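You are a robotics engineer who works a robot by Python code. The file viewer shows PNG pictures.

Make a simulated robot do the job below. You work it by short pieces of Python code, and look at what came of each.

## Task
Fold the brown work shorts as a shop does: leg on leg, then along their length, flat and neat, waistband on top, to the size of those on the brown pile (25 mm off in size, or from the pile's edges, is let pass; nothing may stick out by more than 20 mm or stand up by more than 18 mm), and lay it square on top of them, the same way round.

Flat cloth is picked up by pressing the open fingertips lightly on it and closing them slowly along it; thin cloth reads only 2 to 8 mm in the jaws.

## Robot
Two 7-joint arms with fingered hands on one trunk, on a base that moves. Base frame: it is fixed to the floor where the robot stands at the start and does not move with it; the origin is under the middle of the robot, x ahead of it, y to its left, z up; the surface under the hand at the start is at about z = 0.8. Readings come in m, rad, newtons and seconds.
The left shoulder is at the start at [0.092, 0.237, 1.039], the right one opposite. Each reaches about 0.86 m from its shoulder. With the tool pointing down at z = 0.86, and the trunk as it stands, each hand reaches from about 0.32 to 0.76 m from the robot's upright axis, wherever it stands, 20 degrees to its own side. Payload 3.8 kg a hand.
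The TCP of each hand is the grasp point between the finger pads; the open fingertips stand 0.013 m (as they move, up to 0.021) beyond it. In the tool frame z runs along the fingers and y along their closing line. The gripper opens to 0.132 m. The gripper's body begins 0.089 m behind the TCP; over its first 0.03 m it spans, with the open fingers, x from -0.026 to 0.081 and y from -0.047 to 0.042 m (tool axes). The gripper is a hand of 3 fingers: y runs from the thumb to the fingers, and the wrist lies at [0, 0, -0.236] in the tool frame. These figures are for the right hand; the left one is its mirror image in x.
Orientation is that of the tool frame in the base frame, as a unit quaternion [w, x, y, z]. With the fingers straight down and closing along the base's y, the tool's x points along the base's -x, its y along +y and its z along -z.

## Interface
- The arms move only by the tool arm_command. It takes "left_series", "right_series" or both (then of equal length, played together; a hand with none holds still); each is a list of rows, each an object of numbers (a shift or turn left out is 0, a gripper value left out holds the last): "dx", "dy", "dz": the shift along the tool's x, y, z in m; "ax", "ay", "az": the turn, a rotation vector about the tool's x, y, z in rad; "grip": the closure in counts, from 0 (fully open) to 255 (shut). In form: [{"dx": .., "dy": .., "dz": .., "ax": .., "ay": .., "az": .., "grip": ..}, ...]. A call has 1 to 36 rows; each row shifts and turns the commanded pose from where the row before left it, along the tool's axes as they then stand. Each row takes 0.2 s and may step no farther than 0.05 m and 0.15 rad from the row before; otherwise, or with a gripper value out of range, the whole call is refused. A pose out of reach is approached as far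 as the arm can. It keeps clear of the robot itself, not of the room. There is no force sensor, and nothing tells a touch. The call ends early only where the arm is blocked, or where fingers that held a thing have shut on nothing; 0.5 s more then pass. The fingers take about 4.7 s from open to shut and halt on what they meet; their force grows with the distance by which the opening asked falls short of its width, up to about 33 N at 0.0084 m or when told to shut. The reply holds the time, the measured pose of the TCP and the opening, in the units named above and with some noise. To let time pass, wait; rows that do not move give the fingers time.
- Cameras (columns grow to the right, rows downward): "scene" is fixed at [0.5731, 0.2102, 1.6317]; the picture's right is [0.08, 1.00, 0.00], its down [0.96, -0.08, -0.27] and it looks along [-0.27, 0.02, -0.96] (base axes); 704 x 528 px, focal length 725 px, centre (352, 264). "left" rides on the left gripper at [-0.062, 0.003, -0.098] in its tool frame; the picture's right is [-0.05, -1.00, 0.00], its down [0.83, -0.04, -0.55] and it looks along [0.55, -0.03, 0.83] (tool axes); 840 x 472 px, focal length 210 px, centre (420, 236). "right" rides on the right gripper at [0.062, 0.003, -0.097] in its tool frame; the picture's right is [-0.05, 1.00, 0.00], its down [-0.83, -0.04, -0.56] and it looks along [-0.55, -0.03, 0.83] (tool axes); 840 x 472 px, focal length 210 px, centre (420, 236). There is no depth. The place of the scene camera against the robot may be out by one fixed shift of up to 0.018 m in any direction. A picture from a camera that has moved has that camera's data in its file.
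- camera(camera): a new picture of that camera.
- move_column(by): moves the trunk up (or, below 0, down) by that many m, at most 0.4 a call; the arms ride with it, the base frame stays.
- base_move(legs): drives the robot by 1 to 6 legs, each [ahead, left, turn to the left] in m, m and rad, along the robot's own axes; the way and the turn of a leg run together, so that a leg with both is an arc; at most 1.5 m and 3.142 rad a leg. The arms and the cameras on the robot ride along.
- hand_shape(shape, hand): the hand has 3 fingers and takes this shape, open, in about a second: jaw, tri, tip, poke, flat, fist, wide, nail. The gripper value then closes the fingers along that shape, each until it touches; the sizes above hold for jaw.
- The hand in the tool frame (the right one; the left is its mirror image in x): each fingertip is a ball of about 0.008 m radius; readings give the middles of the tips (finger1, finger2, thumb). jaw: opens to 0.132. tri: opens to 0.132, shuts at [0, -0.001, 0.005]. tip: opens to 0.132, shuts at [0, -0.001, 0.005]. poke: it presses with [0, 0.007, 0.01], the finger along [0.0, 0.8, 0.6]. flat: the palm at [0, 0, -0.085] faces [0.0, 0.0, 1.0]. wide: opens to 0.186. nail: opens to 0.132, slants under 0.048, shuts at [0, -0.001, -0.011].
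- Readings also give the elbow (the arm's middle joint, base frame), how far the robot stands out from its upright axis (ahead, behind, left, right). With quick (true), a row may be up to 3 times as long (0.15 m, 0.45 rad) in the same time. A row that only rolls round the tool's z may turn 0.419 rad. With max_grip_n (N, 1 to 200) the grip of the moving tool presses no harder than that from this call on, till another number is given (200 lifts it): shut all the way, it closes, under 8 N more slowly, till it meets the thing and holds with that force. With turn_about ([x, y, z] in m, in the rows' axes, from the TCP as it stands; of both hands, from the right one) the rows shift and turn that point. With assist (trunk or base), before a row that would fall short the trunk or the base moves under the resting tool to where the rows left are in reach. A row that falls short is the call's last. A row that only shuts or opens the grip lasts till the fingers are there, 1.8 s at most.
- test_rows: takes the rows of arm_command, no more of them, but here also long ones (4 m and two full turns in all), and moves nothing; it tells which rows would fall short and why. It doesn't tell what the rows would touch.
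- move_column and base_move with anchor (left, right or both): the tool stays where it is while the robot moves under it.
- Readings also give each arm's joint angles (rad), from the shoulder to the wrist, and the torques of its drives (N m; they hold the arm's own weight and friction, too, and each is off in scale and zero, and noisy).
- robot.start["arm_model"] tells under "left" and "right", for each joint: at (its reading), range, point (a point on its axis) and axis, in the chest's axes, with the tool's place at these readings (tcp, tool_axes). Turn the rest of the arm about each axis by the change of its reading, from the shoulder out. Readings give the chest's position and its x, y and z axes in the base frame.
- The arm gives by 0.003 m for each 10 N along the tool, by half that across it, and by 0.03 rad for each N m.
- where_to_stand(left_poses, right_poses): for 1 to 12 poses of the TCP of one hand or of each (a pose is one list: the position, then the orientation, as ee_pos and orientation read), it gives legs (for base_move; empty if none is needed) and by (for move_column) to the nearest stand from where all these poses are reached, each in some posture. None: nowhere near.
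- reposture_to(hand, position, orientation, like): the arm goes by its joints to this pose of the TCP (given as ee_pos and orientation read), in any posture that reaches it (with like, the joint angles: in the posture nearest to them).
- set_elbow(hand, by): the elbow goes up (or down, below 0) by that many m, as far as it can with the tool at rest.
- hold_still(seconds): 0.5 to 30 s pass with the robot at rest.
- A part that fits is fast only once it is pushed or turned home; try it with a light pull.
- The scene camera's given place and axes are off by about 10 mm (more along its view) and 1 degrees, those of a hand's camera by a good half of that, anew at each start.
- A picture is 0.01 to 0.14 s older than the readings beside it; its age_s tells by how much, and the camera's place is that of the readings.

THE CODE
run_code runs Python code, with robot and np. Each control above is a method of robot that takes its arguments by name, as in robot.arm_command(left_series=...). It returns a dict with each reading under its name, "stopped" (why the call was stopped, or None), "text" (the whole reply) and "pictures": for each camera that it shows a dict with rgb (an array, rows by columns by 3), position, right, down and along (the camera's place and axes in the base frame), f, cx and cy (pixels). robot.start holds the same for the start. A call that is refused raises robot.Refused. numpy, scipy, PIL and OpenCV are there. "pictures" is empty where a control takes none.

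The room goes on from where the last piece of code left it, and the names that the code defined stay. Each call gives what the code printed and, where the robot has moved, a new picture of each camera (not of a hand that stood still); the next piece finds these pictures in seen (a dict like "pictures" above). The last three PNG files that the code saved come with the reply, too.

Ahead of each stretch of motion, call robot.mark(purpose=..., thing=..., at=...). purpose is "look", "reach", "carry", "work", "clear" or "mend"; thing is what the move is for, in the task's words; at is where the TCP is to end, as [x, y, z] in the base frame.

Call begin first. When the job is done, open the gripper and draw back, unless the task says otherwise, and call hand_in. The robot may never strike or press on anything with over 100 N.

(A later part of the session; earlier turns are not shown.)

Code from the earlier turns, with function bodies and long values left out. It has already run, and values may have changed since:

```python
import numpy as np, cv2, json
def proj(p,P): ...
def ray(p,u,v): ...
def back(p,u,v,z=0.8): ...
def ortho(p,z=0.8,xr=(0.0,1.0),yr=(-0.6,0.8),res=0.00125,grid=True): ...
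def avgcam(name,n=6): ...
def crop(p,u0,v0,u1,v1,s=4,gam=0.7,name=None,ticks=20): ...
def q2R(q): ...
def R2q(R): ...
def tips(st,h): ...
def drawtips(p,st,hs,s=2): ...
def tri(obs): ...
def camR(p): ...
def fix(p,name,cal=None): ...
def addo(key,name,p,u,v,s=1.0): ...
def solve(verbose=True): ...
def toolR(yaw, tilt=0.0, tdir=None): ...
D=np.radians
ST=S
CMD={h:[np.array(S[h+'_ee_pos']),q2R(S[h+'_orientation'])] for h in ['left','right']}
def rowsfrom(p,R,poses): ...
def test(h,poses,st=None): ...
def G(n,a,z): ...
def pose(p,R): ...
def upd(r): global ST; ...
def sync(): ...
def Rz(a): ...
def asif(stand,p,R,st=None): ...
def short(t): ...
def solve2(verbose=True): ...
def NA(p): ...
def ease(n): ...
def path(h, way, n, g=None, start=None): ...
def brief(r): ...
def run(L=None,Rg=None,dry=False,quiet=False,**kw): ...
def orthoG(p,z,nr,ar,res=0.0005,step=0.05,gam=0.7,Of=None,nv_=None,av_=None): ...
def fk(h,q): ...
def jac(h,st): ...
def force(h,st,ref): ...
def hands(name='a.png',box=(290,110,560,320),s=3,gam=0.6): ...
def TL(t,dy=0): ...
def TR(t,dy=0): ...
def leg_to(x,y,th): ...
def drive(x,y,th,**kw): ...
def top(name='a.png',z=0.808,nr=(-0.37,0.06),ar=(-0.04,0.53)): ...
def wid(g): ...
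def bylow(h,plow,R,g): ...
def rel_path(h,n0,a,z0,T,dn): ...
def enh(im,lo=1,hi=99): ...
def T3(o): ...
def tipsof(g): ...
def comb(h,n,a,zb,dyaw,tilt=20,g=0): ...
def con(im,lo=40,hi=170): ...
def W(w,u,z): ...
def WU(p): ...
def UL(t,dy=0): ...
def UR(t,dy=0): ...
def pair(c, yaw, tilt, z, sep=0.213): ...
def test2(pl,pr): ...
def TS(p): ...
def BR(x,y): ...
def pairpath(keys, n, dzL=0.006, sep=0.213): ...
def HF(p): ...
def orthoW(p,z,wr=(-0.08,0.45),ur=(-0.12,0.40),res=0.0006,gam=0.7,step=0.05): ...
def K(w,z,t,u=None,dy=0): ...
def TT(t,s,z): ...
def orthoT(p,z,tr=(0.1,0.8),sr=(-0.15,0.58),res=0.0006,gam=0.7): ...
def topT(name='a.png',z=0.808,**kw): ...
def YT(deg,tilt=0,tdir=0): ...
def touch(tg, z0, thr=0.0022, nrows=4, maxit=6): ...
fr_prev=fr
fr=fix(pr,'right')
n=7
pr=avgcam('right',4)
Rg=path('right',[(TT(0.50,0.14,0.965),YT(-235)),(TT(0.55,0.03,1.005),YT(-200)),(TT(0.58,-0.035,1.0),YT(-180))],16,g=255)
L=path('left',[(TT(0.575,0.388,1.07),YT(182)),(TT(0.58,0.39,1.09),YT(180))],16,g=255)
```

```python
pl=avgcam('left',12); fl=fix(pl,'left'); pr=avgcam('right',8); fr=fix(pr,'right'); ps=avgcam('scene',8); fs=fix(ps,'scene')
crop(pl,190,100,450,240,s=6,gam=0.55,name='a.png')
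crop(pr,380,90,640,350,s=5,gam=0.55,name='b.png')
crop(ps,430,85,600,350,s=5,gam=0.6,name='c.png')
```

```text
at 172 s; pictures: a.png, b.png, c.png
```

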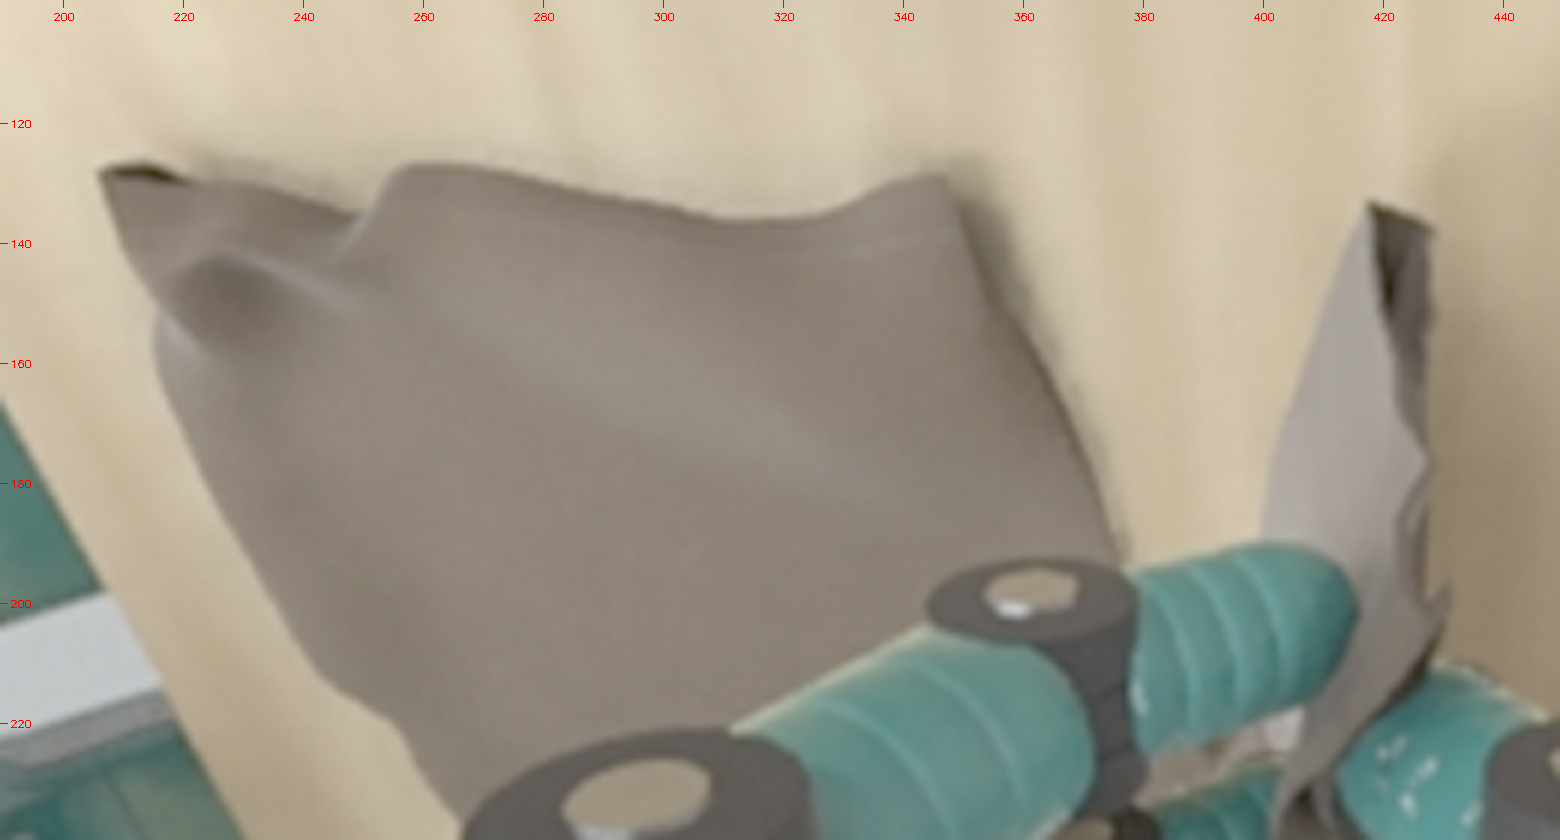

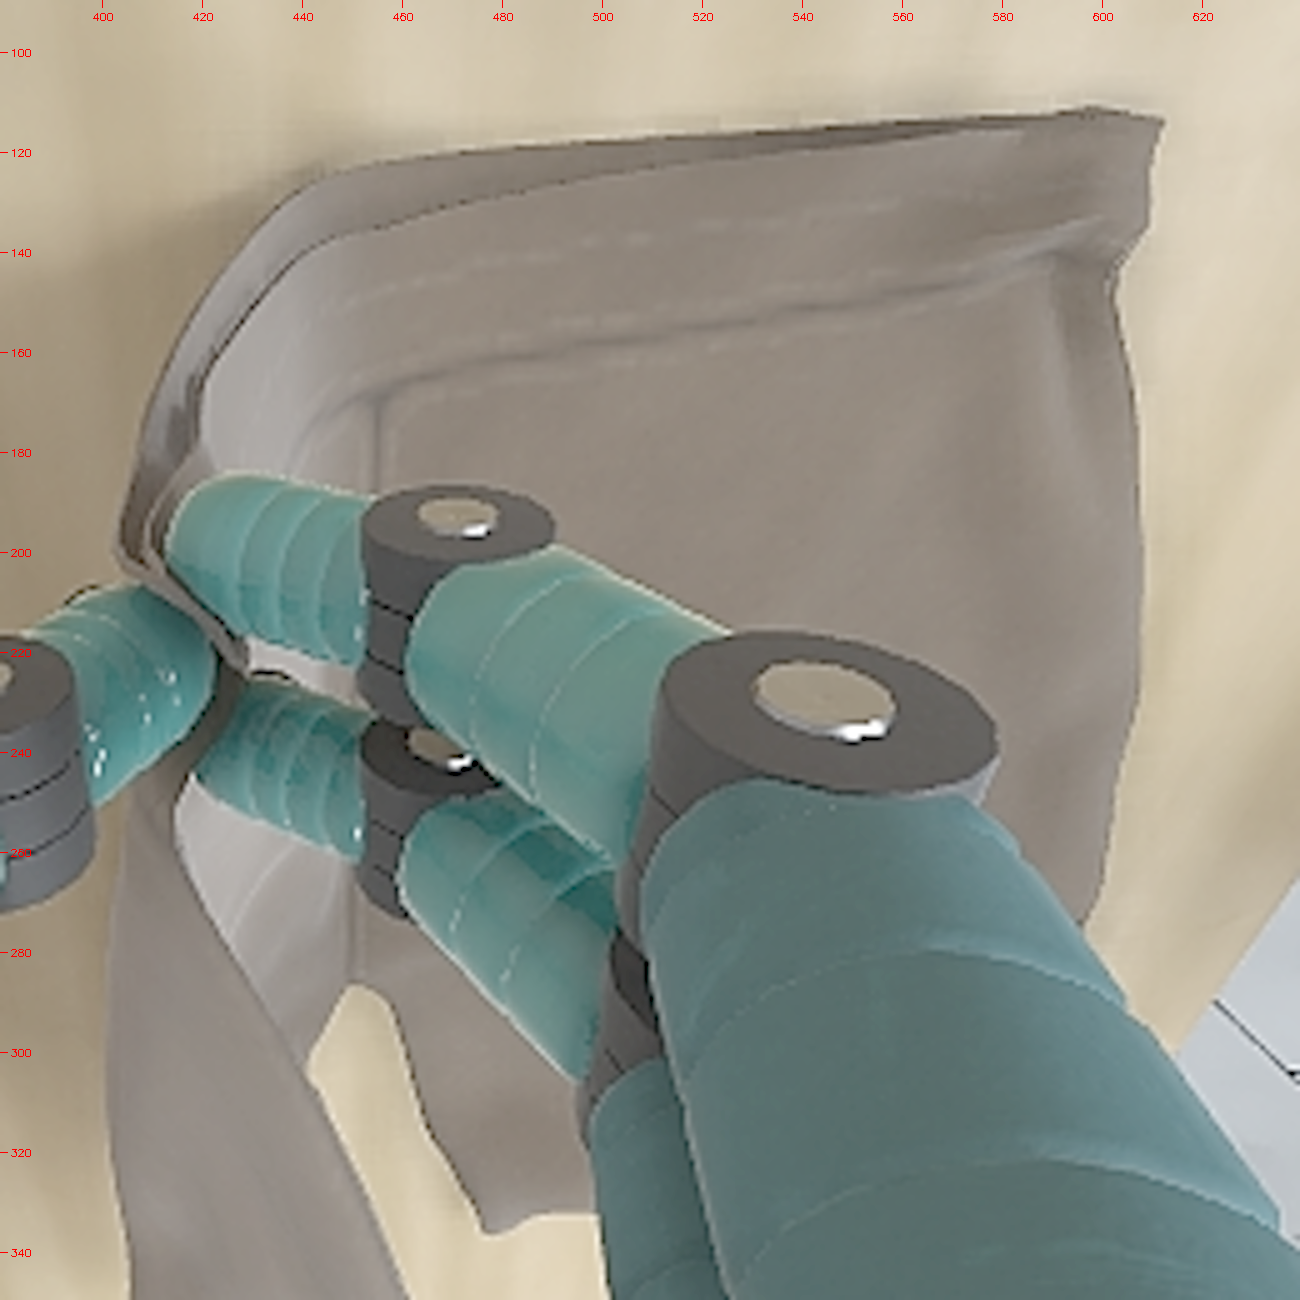

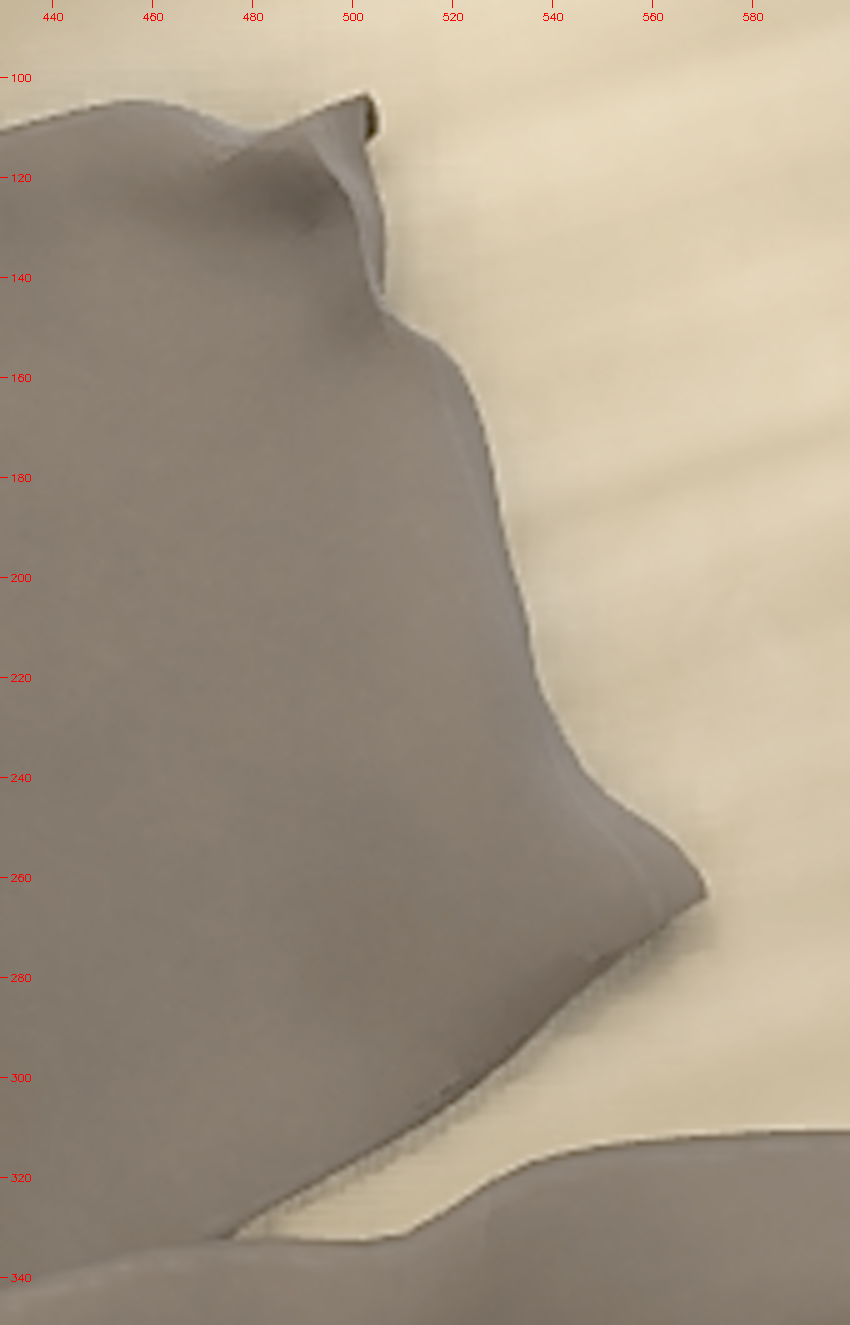

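```python
for nm,obs in [('inner',[(fs,570.5,263.5),(fl,347,129),(fr,477,336)]),('outer',[(fs,503,103.5),(fl,206,128.5)]),('bump',[(fs,493,112),(fl,226,142)]),('wave1',[(fs,517,155),(fl,257,127)]),('valley',[(fs,506,145),(fl,248,135)]),('junction',[(fs,247,414),(fr,455,169)]),('Lwaist',[(fs,167.5,271),(fr,612,113.5)])]:
    X,e=tri(obs); print(nm,TS(X),e)
print('crotch',TS(back(fr,450,287,z=0.81)),TS(back(fr,450,287,z=0.82)))
print('Uinner',TS(back(fl,418,133,z=0.83)),TS(back(fl,418,133,z=0.81)))
```

```text
inner [0.469 0.4   0.809] [[-2.5, 0.5], [2.1, -1.3], [1.4, 1.0]]
outer [0.26  0.391 0.83 ] [[0.7, -1.7], [2.0, 0.8]]
bump [0.269 0.374 0.824] [[-1.0, 2.8], [-2.9, -1.1]]
wave1 [0.32  0.393 0.804] [[0.3, -1.1], [1.1, 0.5]]
valley [0.306 0.382 0.812] [[0.4, -1.2], [1.2, 0.5]]
junction [ 0.531 -0.003  0.799] [[1.0, 2.7], [2.3, -0.3]]
Lwaist [ 0.337 -0.054  0.783] [[-0.9, -0.3], [-0.9, 0.8]]
crotch [0.539 0.221 0.81 ] [0.541 0.21  0.82 ]
Uinner [0.581 0.4   0.83 ] [0.581 0.397 0.81 ]
at 172 s; pictures: none, as the robot has not moved
```

```python
def arc(t0,Rr,s,deg,z0=0.812):
    return TT(t0-Rr*np.cos(D(deg)),s,z0+Rr*np.sin(D(deg)))
L=path('left',[(arc(0.545,0.282,0.392,75),YT(180)),(arc(0.545,0.284,0.392,45),YT(180)),(arc(0.545,0.29,0.392,17),YT(180))],14,g=255)
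Rg=path('right',[(arc(0.535,0.186,-0.034,75),YT(180)),(arc(0.535,0.184,-0.034,45),YT(180)),(arc(0.535,0.184,-0.034,21),YT(180))],14,g=255)
print(short(test2(L,Rg)))
print([round(float(np.linalg.norm(a[0]-b_[0])),3) for a,b_ in zip(L,Rg)])
print(TS(L[-1][0]),TS(Rg[-1][0]))
robot.mark(purpose="work", thing="brown work shorts", at=[float(v) for v in L[-1][0]])
r=run(L,Rg)
topT('a.png')
```

```text
every row is in reach
[0.435, 0.435, 0.436, 0.436, 0.437, 0.437, 0.436, 0.436, 0.436, 0.436, 0.436, 0.437, 0.437, 0.437]
[0.268 0.392 0.897] [ 0.363 -0.034  0.878]
t=175.6 stopped=None base=[-0.0682, 0.1153, 0.282] chest=[-0.055, 0.1206, 1.1469]
 left p=[0.1819, 0.4386, 0.8973] err=[ 1.2 -0.3  0.5] rot=[-0.003 -0.     0.002] w=0.0049 tips=[[-0.0125, 0.0074, 0.0039], [0.0121, 0.008, 0.0047], [0.0006, -0.0062, 0.0014]]
    q=[1.527, 1.494, -1.293, 2.431, -1.588, 1.365, 1.227] tq=[8.92, 5.96, 5.65, 0.2, -0.04, 0.04, 0.02] elbow=[0.003, 0.671, 1.1949]
 right p=[0.3622, 0.0404, 0.877] err=[-0.2 -1.5 -0.9] rot=[-0.003  0.003 -0.   ] w=0.0024 tips=[[0.0116, 0.0064, 0.0041], [-0.0123, 0.0058, 0.0038], [0.0001, -0.0068, 0.0015]]
    q=[1.984, 1.229, -1.847, 2.178, -1.522, 1.11, 1.372] tq=[11.59, 4.27, 4.38, -1.03, 0.35, 0.04, 0.06] elbow=[0.3359, -0.2261, 1.2452]
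at 176 s; pictures: scene, right, left, a.png
```

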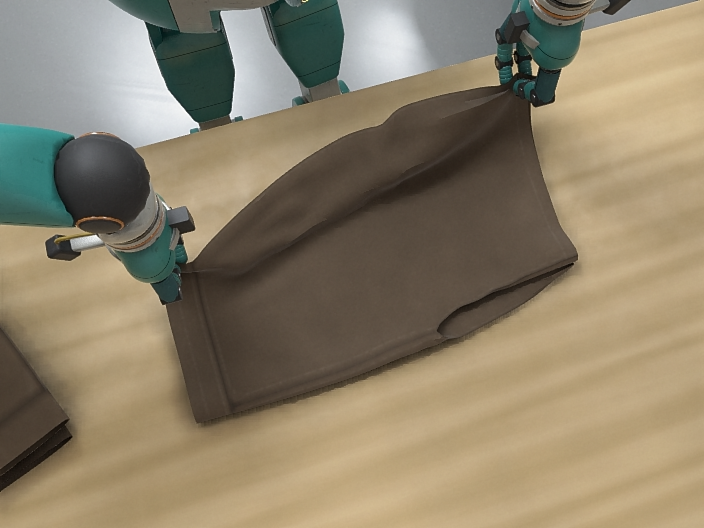

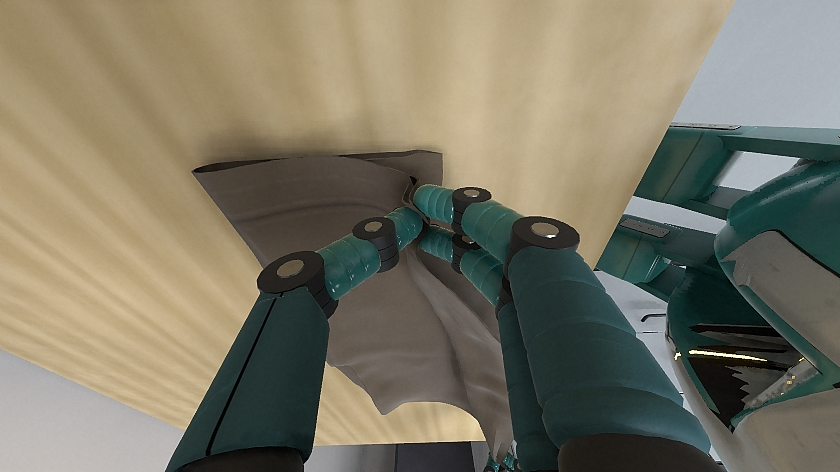

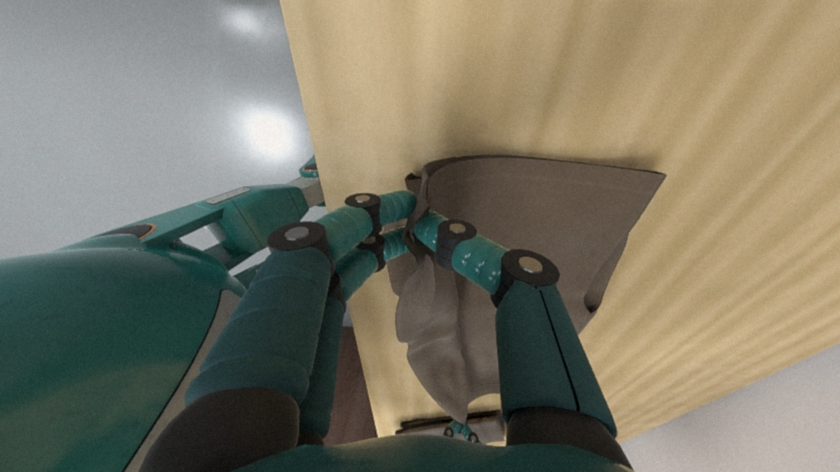

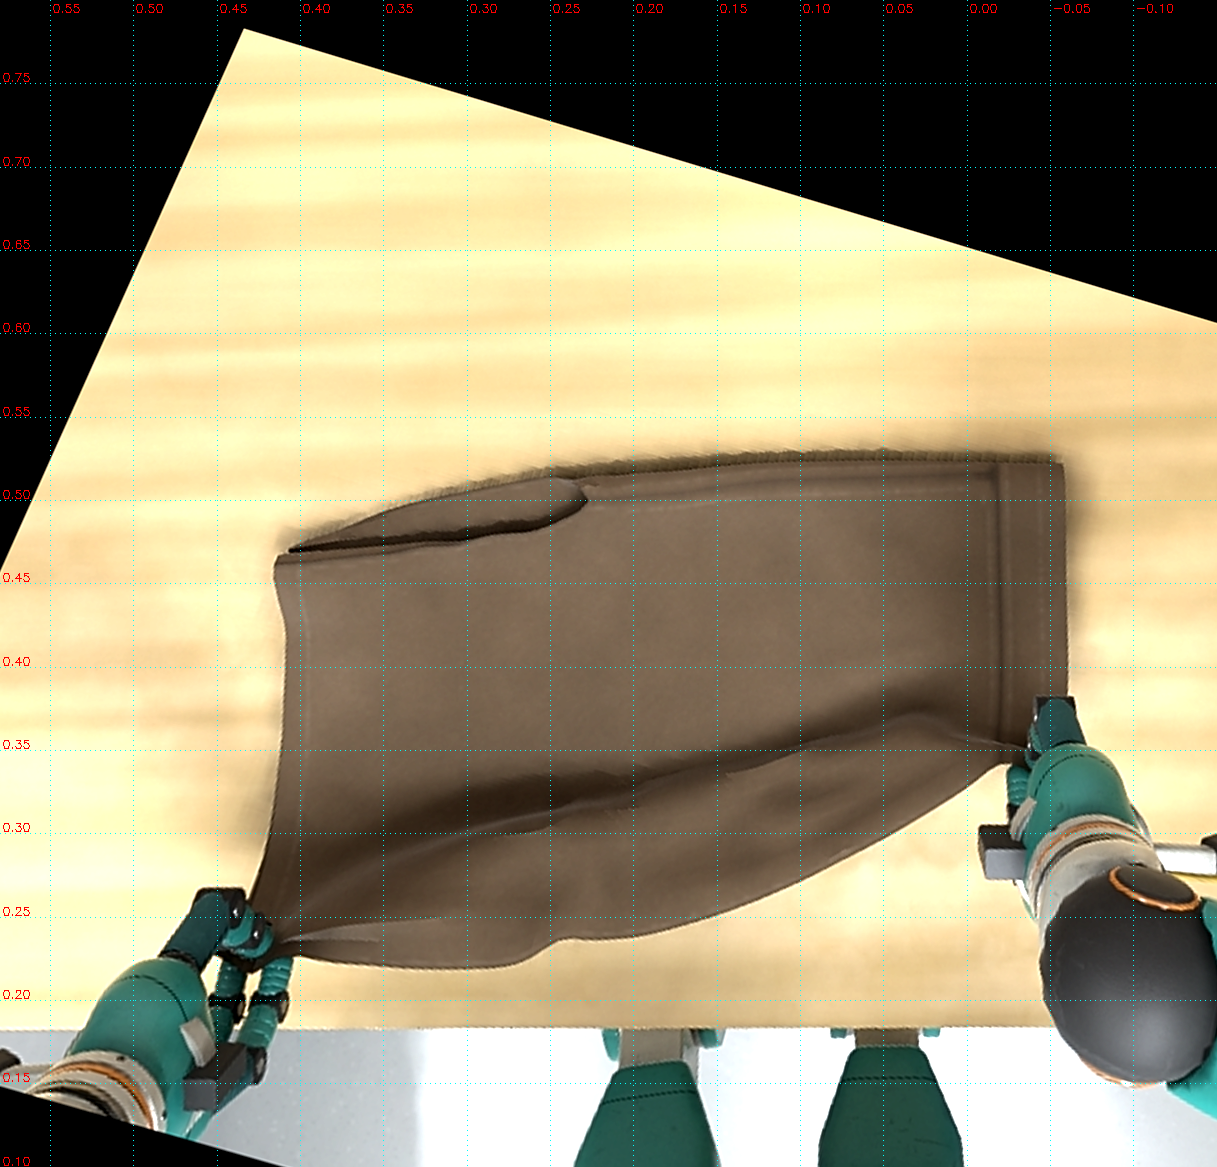

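```python
L=path('left',[(TT(0.38,0.392,0.975),YT(180)),(TT(0.50,0.391,1.065),YT(180)),(TT(0.578,0.39,1.092),YT(180))],11,g=255)
Rg=path('right',[(TT(0.44,-0.034,0.925),YT(180)),(TT(0.52,-0.034,0.98),YT(180)),(TT(0.575,-0.034,0.998),YT(180))],11,g=255)
print(short(test2(L,Rg)))
print([round(float(np.linalg.norm(a[0]-b_[0])),3) for a,b_ in zip(L,Rg)])
robot.mark(purpose="mend", thing="brown work shorts", at=[float(v) for v in L[-1][0]])
r=run(L,Rg)
topT('a.png')
pr=avgcam('right',4); fr=fix(pr,'right')
crop(pr,380,90,640,350,s=4,gam=0.55,name='b.png')
```

```text
every row is in reach
[0.436, 0.435, 0.434, 0.433, 0.433, 0.433, 0.433, 0.434, 0.434, 0.434, 0.434]
t=178.7 stopped=None base=[-0.0682, 0.1153, 0.282] chest=[-0.0557, 0.1205, 1.148]
 left p=[0.4866, 0.5005, 1.0926] err=[ 1.9 -0.7  0.6] rot=[ 0.003  0.    -0.003] w=0.0049 tips=[[-0.0125, 0.0074, 0.0039], [0.0121, 0.008, 0.0047], [-0.0003, -0.0064, 0.0014]]
    q=[2.033, 0.738, -1.281, 0.672, -1.477, 1.831, 0.321] tq=[19.31, 5.51, 4.05, -0.56, -0.22, 0.13, -0.03] elbow=[0.199, 0.5041, 1.2498]
 right p=[0.5695, 0.0847, 0.9972] err=[-0.1 -1.1 -0.8] rot=[ 0.     0.    -0.003] w=0.0024 tips=[[0.0116, 0.0064, 0.0041], [-0.0123, 0.0058, 0.0038], [0.0001, -0.0068, 0.0015]]
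    q=[2.047, 0.925, -1.695, 1.161, -1.183, 1.463, 0.684] tq=[17.64, 5.82, 5.45, -2.0, 0.08, -0.12, 0.14] elbow=[0.361, -0.1291, 1.2539]
at 181 s; pictures: scene, right, left, a.png, b.png
```

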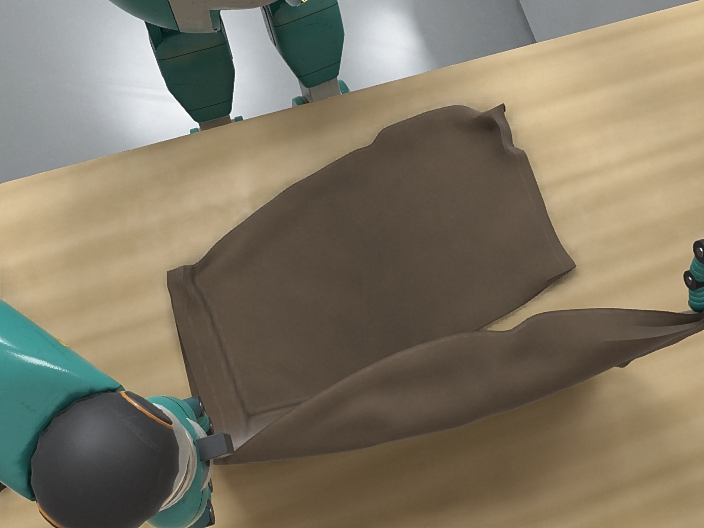

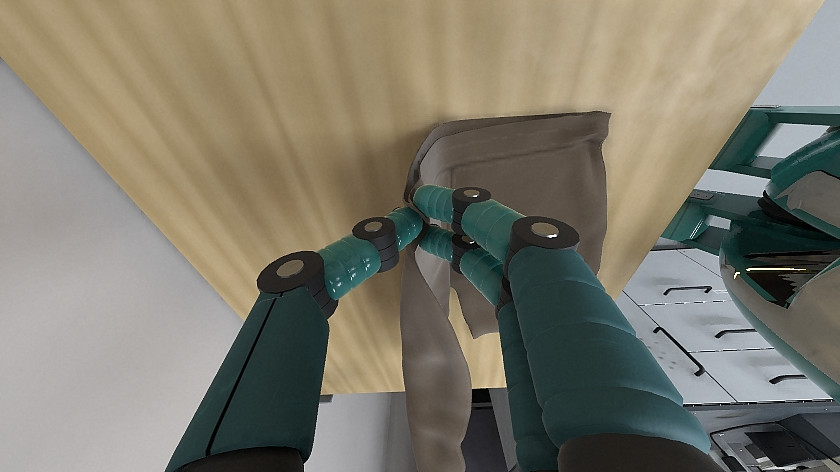

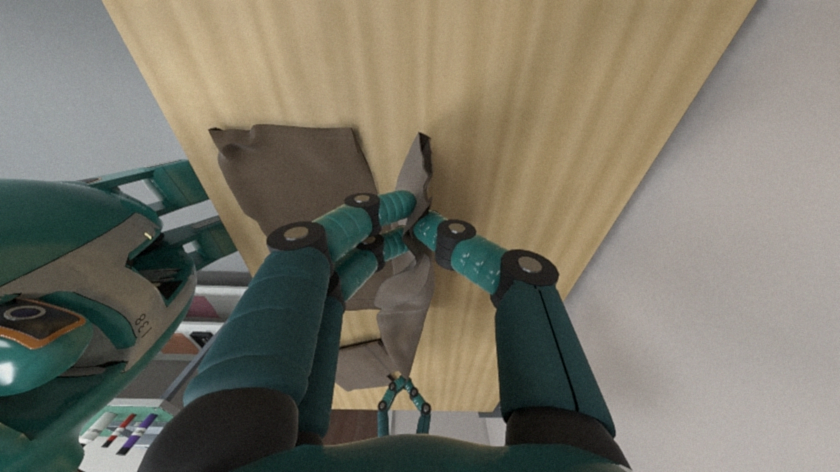

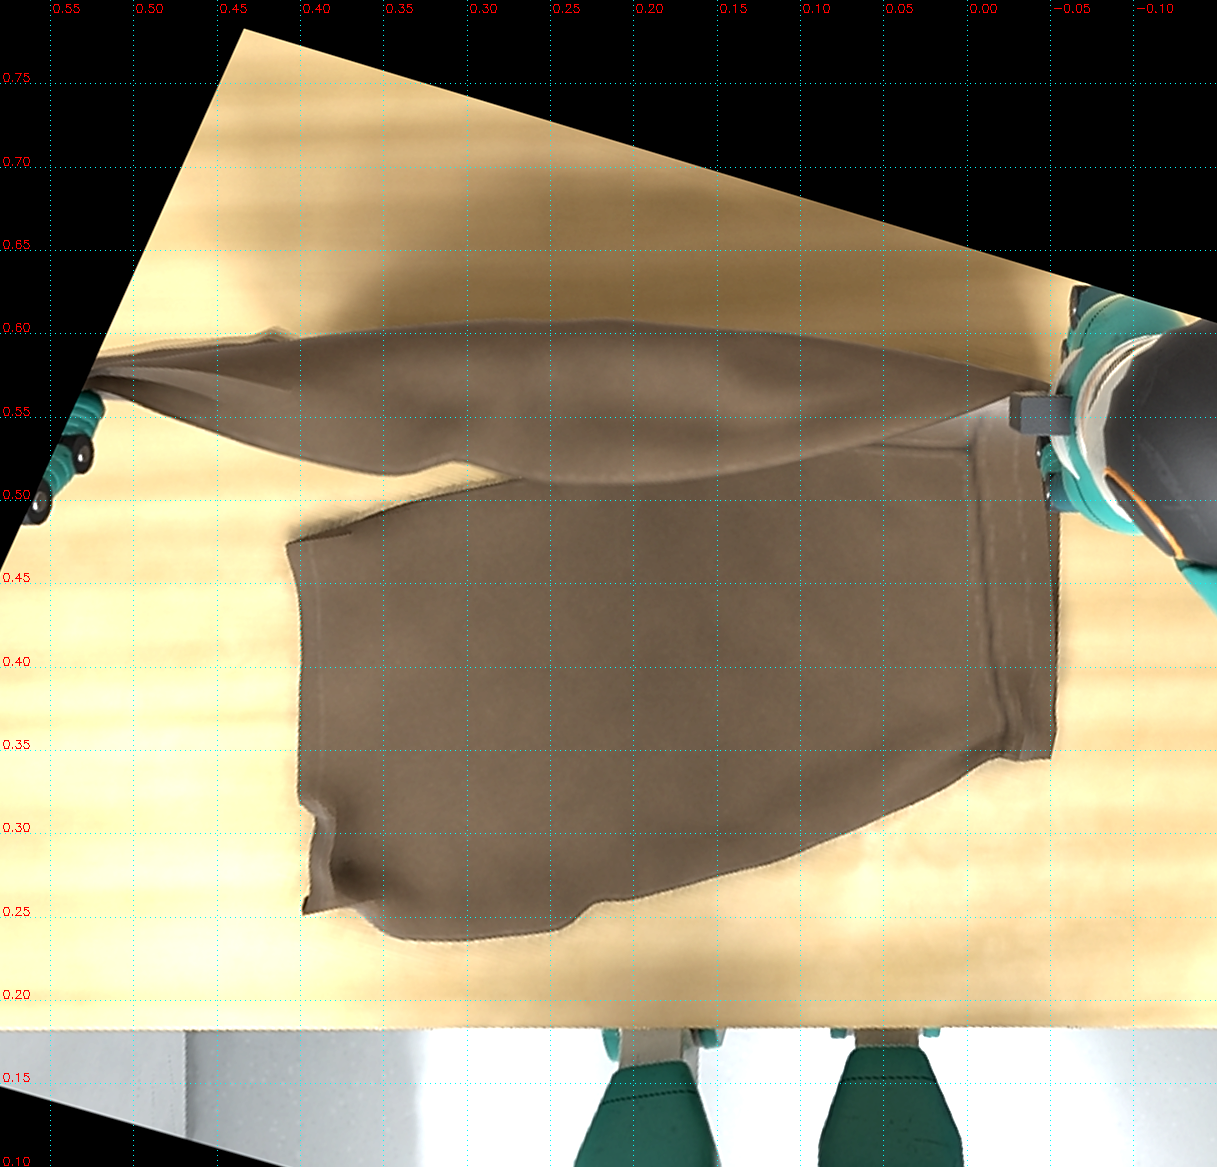

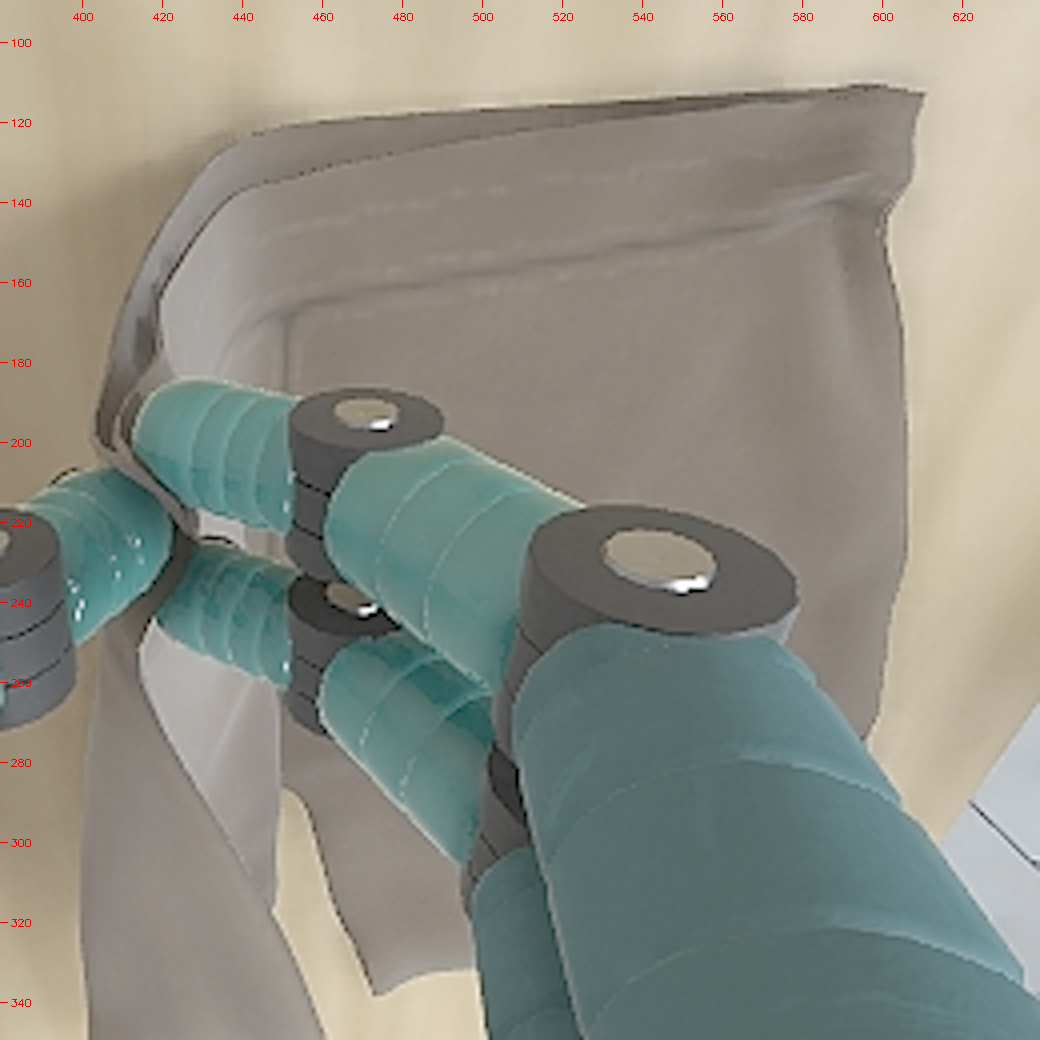

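```python
def tl(h): return TT(0.243+0.97*h,0.391,0.818+h)
def trr(h): return TT(0.354+0.97*h,-0.033,0.818+h)
L=path('left',[(TT(0.53,0.39,1.085),YT(180)),(tl(0.2),YT(180)),(tl(0.1),YT(180)),(tl(0.035),YT(180))],16,g=255)
Rg=path('right',[(TT(0.542,-0.034,0.992),YT(180)),(trr(0.13),YT(180)),(trr(0.067),YT(180)),(trr(0.028),YT(180))],16,g=255)
print(short(test2(L,Rg)))
print([round(float(np.linalg.norm(a[0]-b_[0])),3) for a,b_ in zip(L,Rg)])
print(TS(L[-1][0]),TS(Rg[-1][0]))
robot.mark(purpose="work", thing="brown work shorts", at=[float(v) for v in L[-1][0]])
r=run(L,Rg)
topT('a.png')
hands('b.png')
```

```text
every row is in reach
[0.434, 0.434, 0.434, 0.434, 0.433, 0.432, 0.432, 0.432, 0.432, 0.432, 0.432, 0.433, 0.434, 0.435, 0.436, 0.437]
[0.277 0.391 0.853] [ 0.381 -0.033  0.846]
t=184.2 stopped=None base=[-0.0682, 0.1153, 0.282] chest=[-0.0549, 0.1208, 1.1469]
 left p=[0.1915, 0.4397, 0.8531] err=[ 1.5 -0.2  0.1] rot=[-0.     0.003  0.002] w=0.0046 tips=[[-0.0125, 0.0074, 0.0039], [0.0121, 0.008, 0.0047], [-0.0003, -0.0064, 0.0014]]
    q=[1.459, 1.422, -1.367, 2.372, -1.719, 1.309, 1.236] tq=[9.67, 6.54, 5.63, 0.76, 0.13, 0.03, -0.04] elbow=[0.018, 0.669, 1.1709]
 right p=[0.3795, 0.0456, 0.8455] err=[-0.2 -1.  -0.5] rot=[-0.003  0.005 -0.   ] w=0.0024 tips=[[0.0116, 0.0064, 0.0041], [-0.0123, 0.0058, 0.0038], [0.0001, -0.0068, 0.0015]]
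    q=[1.936, 1.168, -1.885, 2.086, -1.557, 1.052, 1.342] tq=[12.38, 3.89, 4.48, -0.19, 0.31, 0.01, 0.03] elbow=[0.3459, -0.2119, 1.2299]
at 184 s; pictures: scene, right, left, a.png, b.png
```

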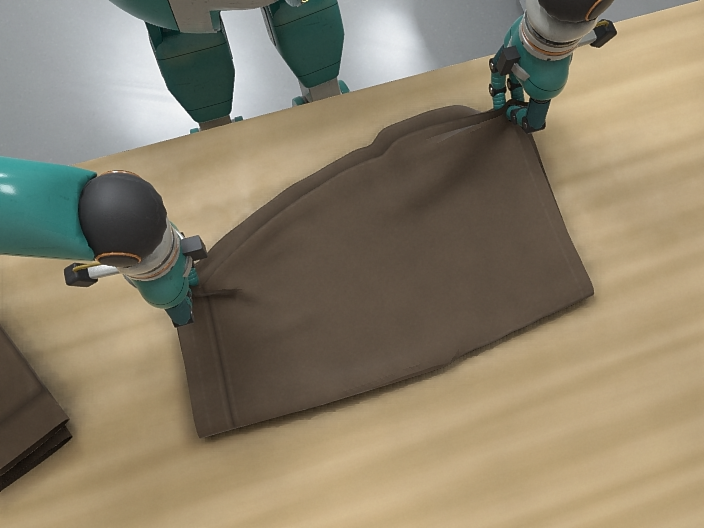

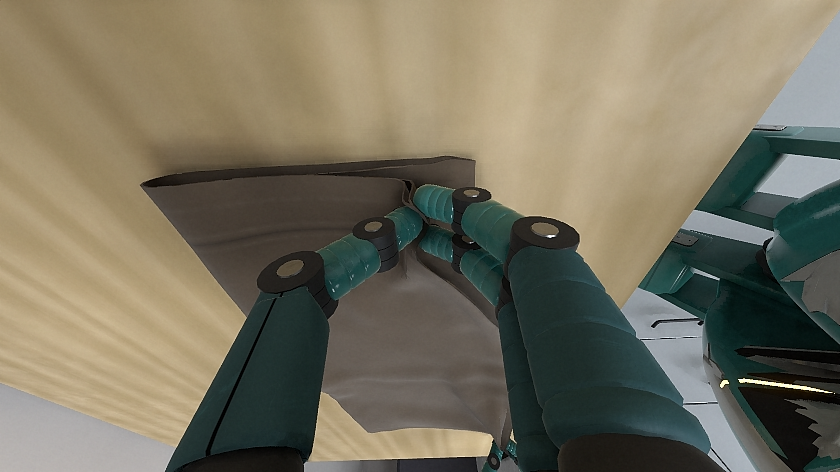

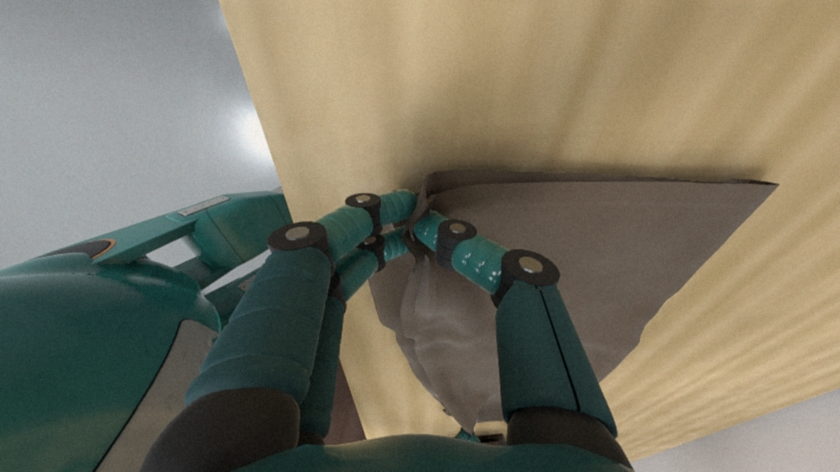

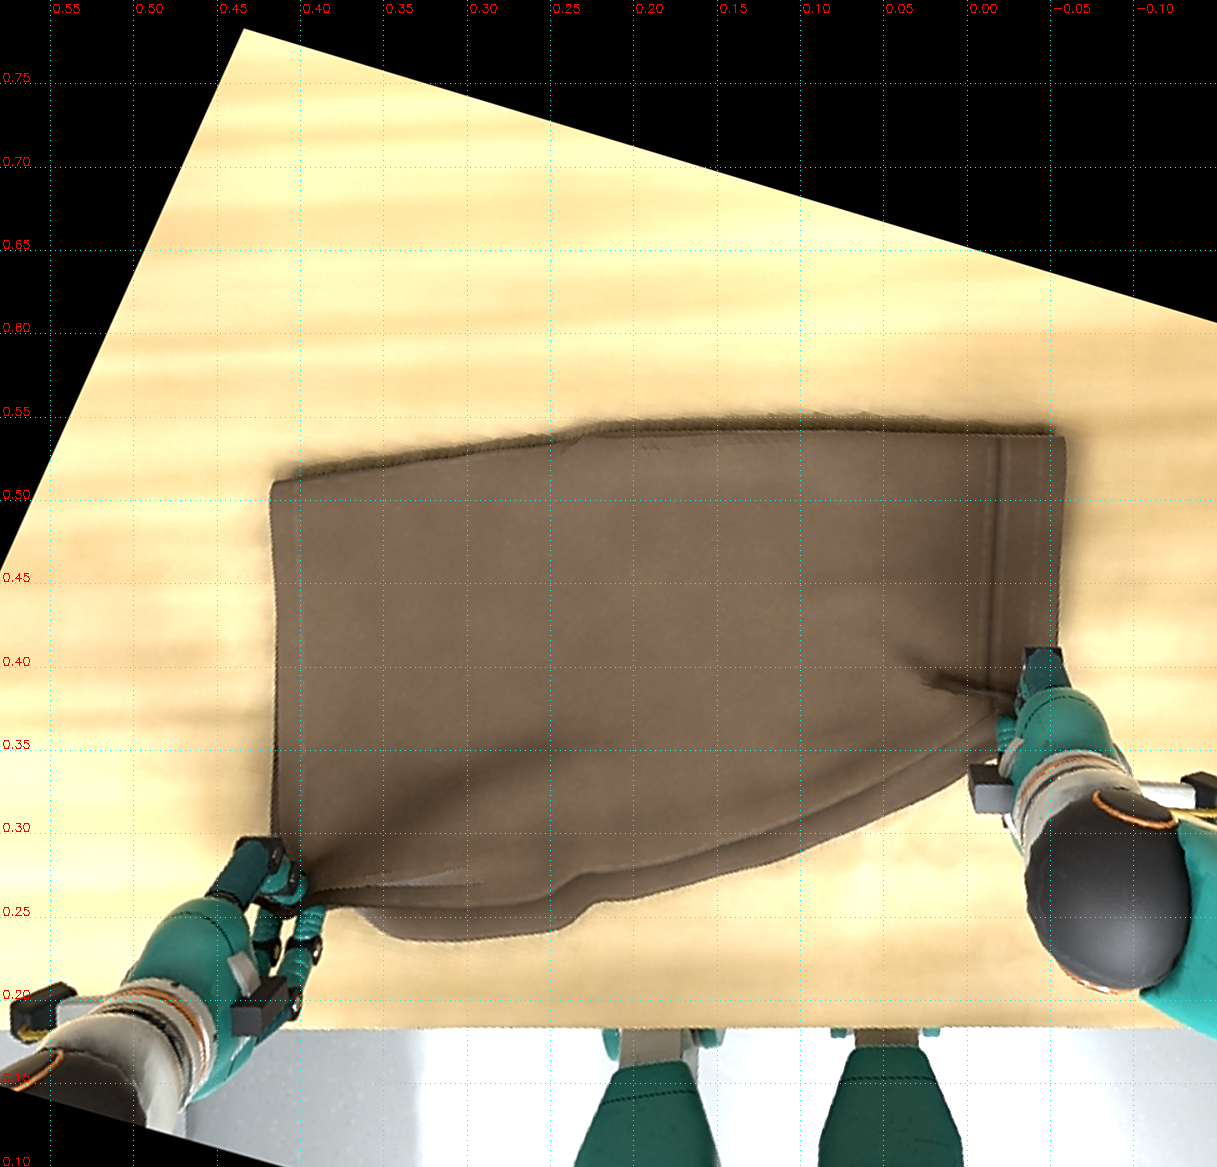

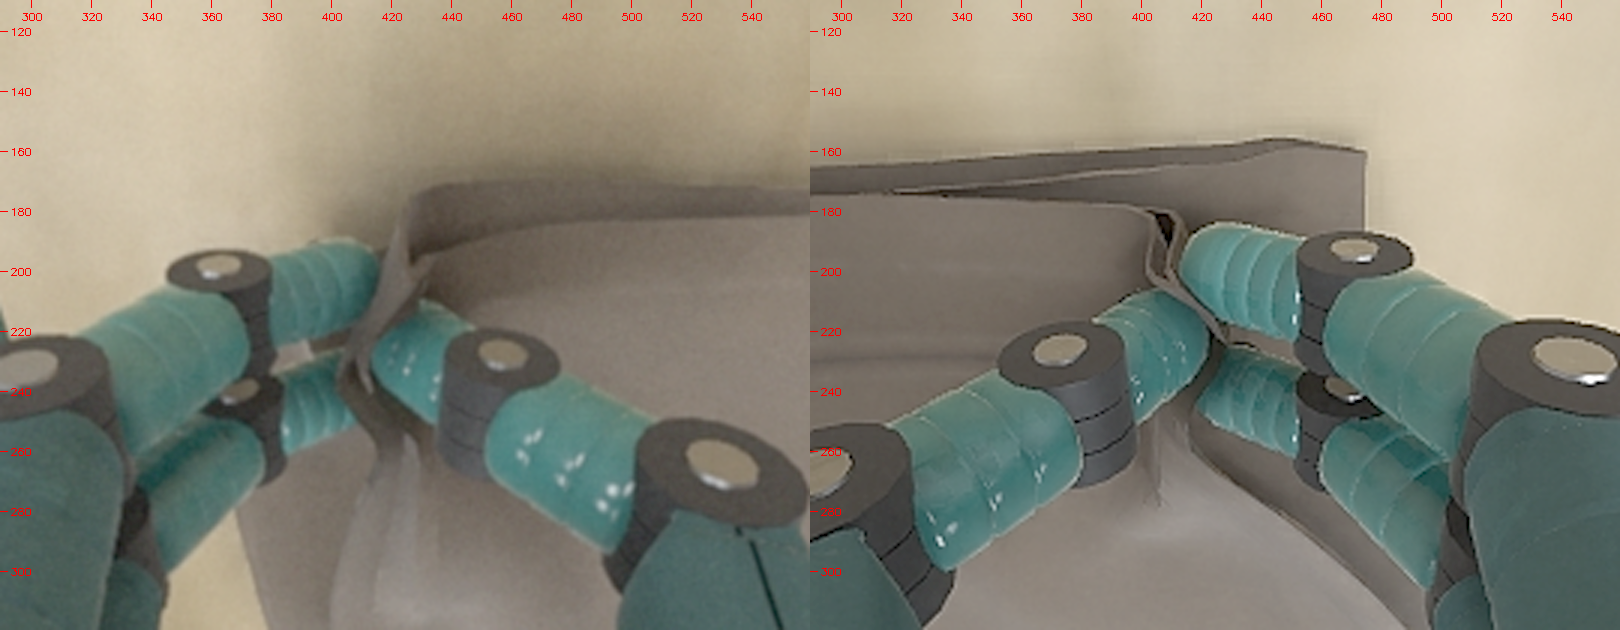

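```python
L=path('left',[(TT(0.252,0.389,0.836),YT(180))],4,g=255)
Rg=path('right',[(TT(0.356,-0.034,0.829),YT(180))],4,g=255)
robot.mark(purpose="work", thing="brown work shorts", at=[float(v) for v in L[-1][0]])
r=run(L,Rg,quiet=True)
topT('a.png')
hands('b.png')
```

```text
at 185 s; pictures: scene, right, left, a.png, b.png
```

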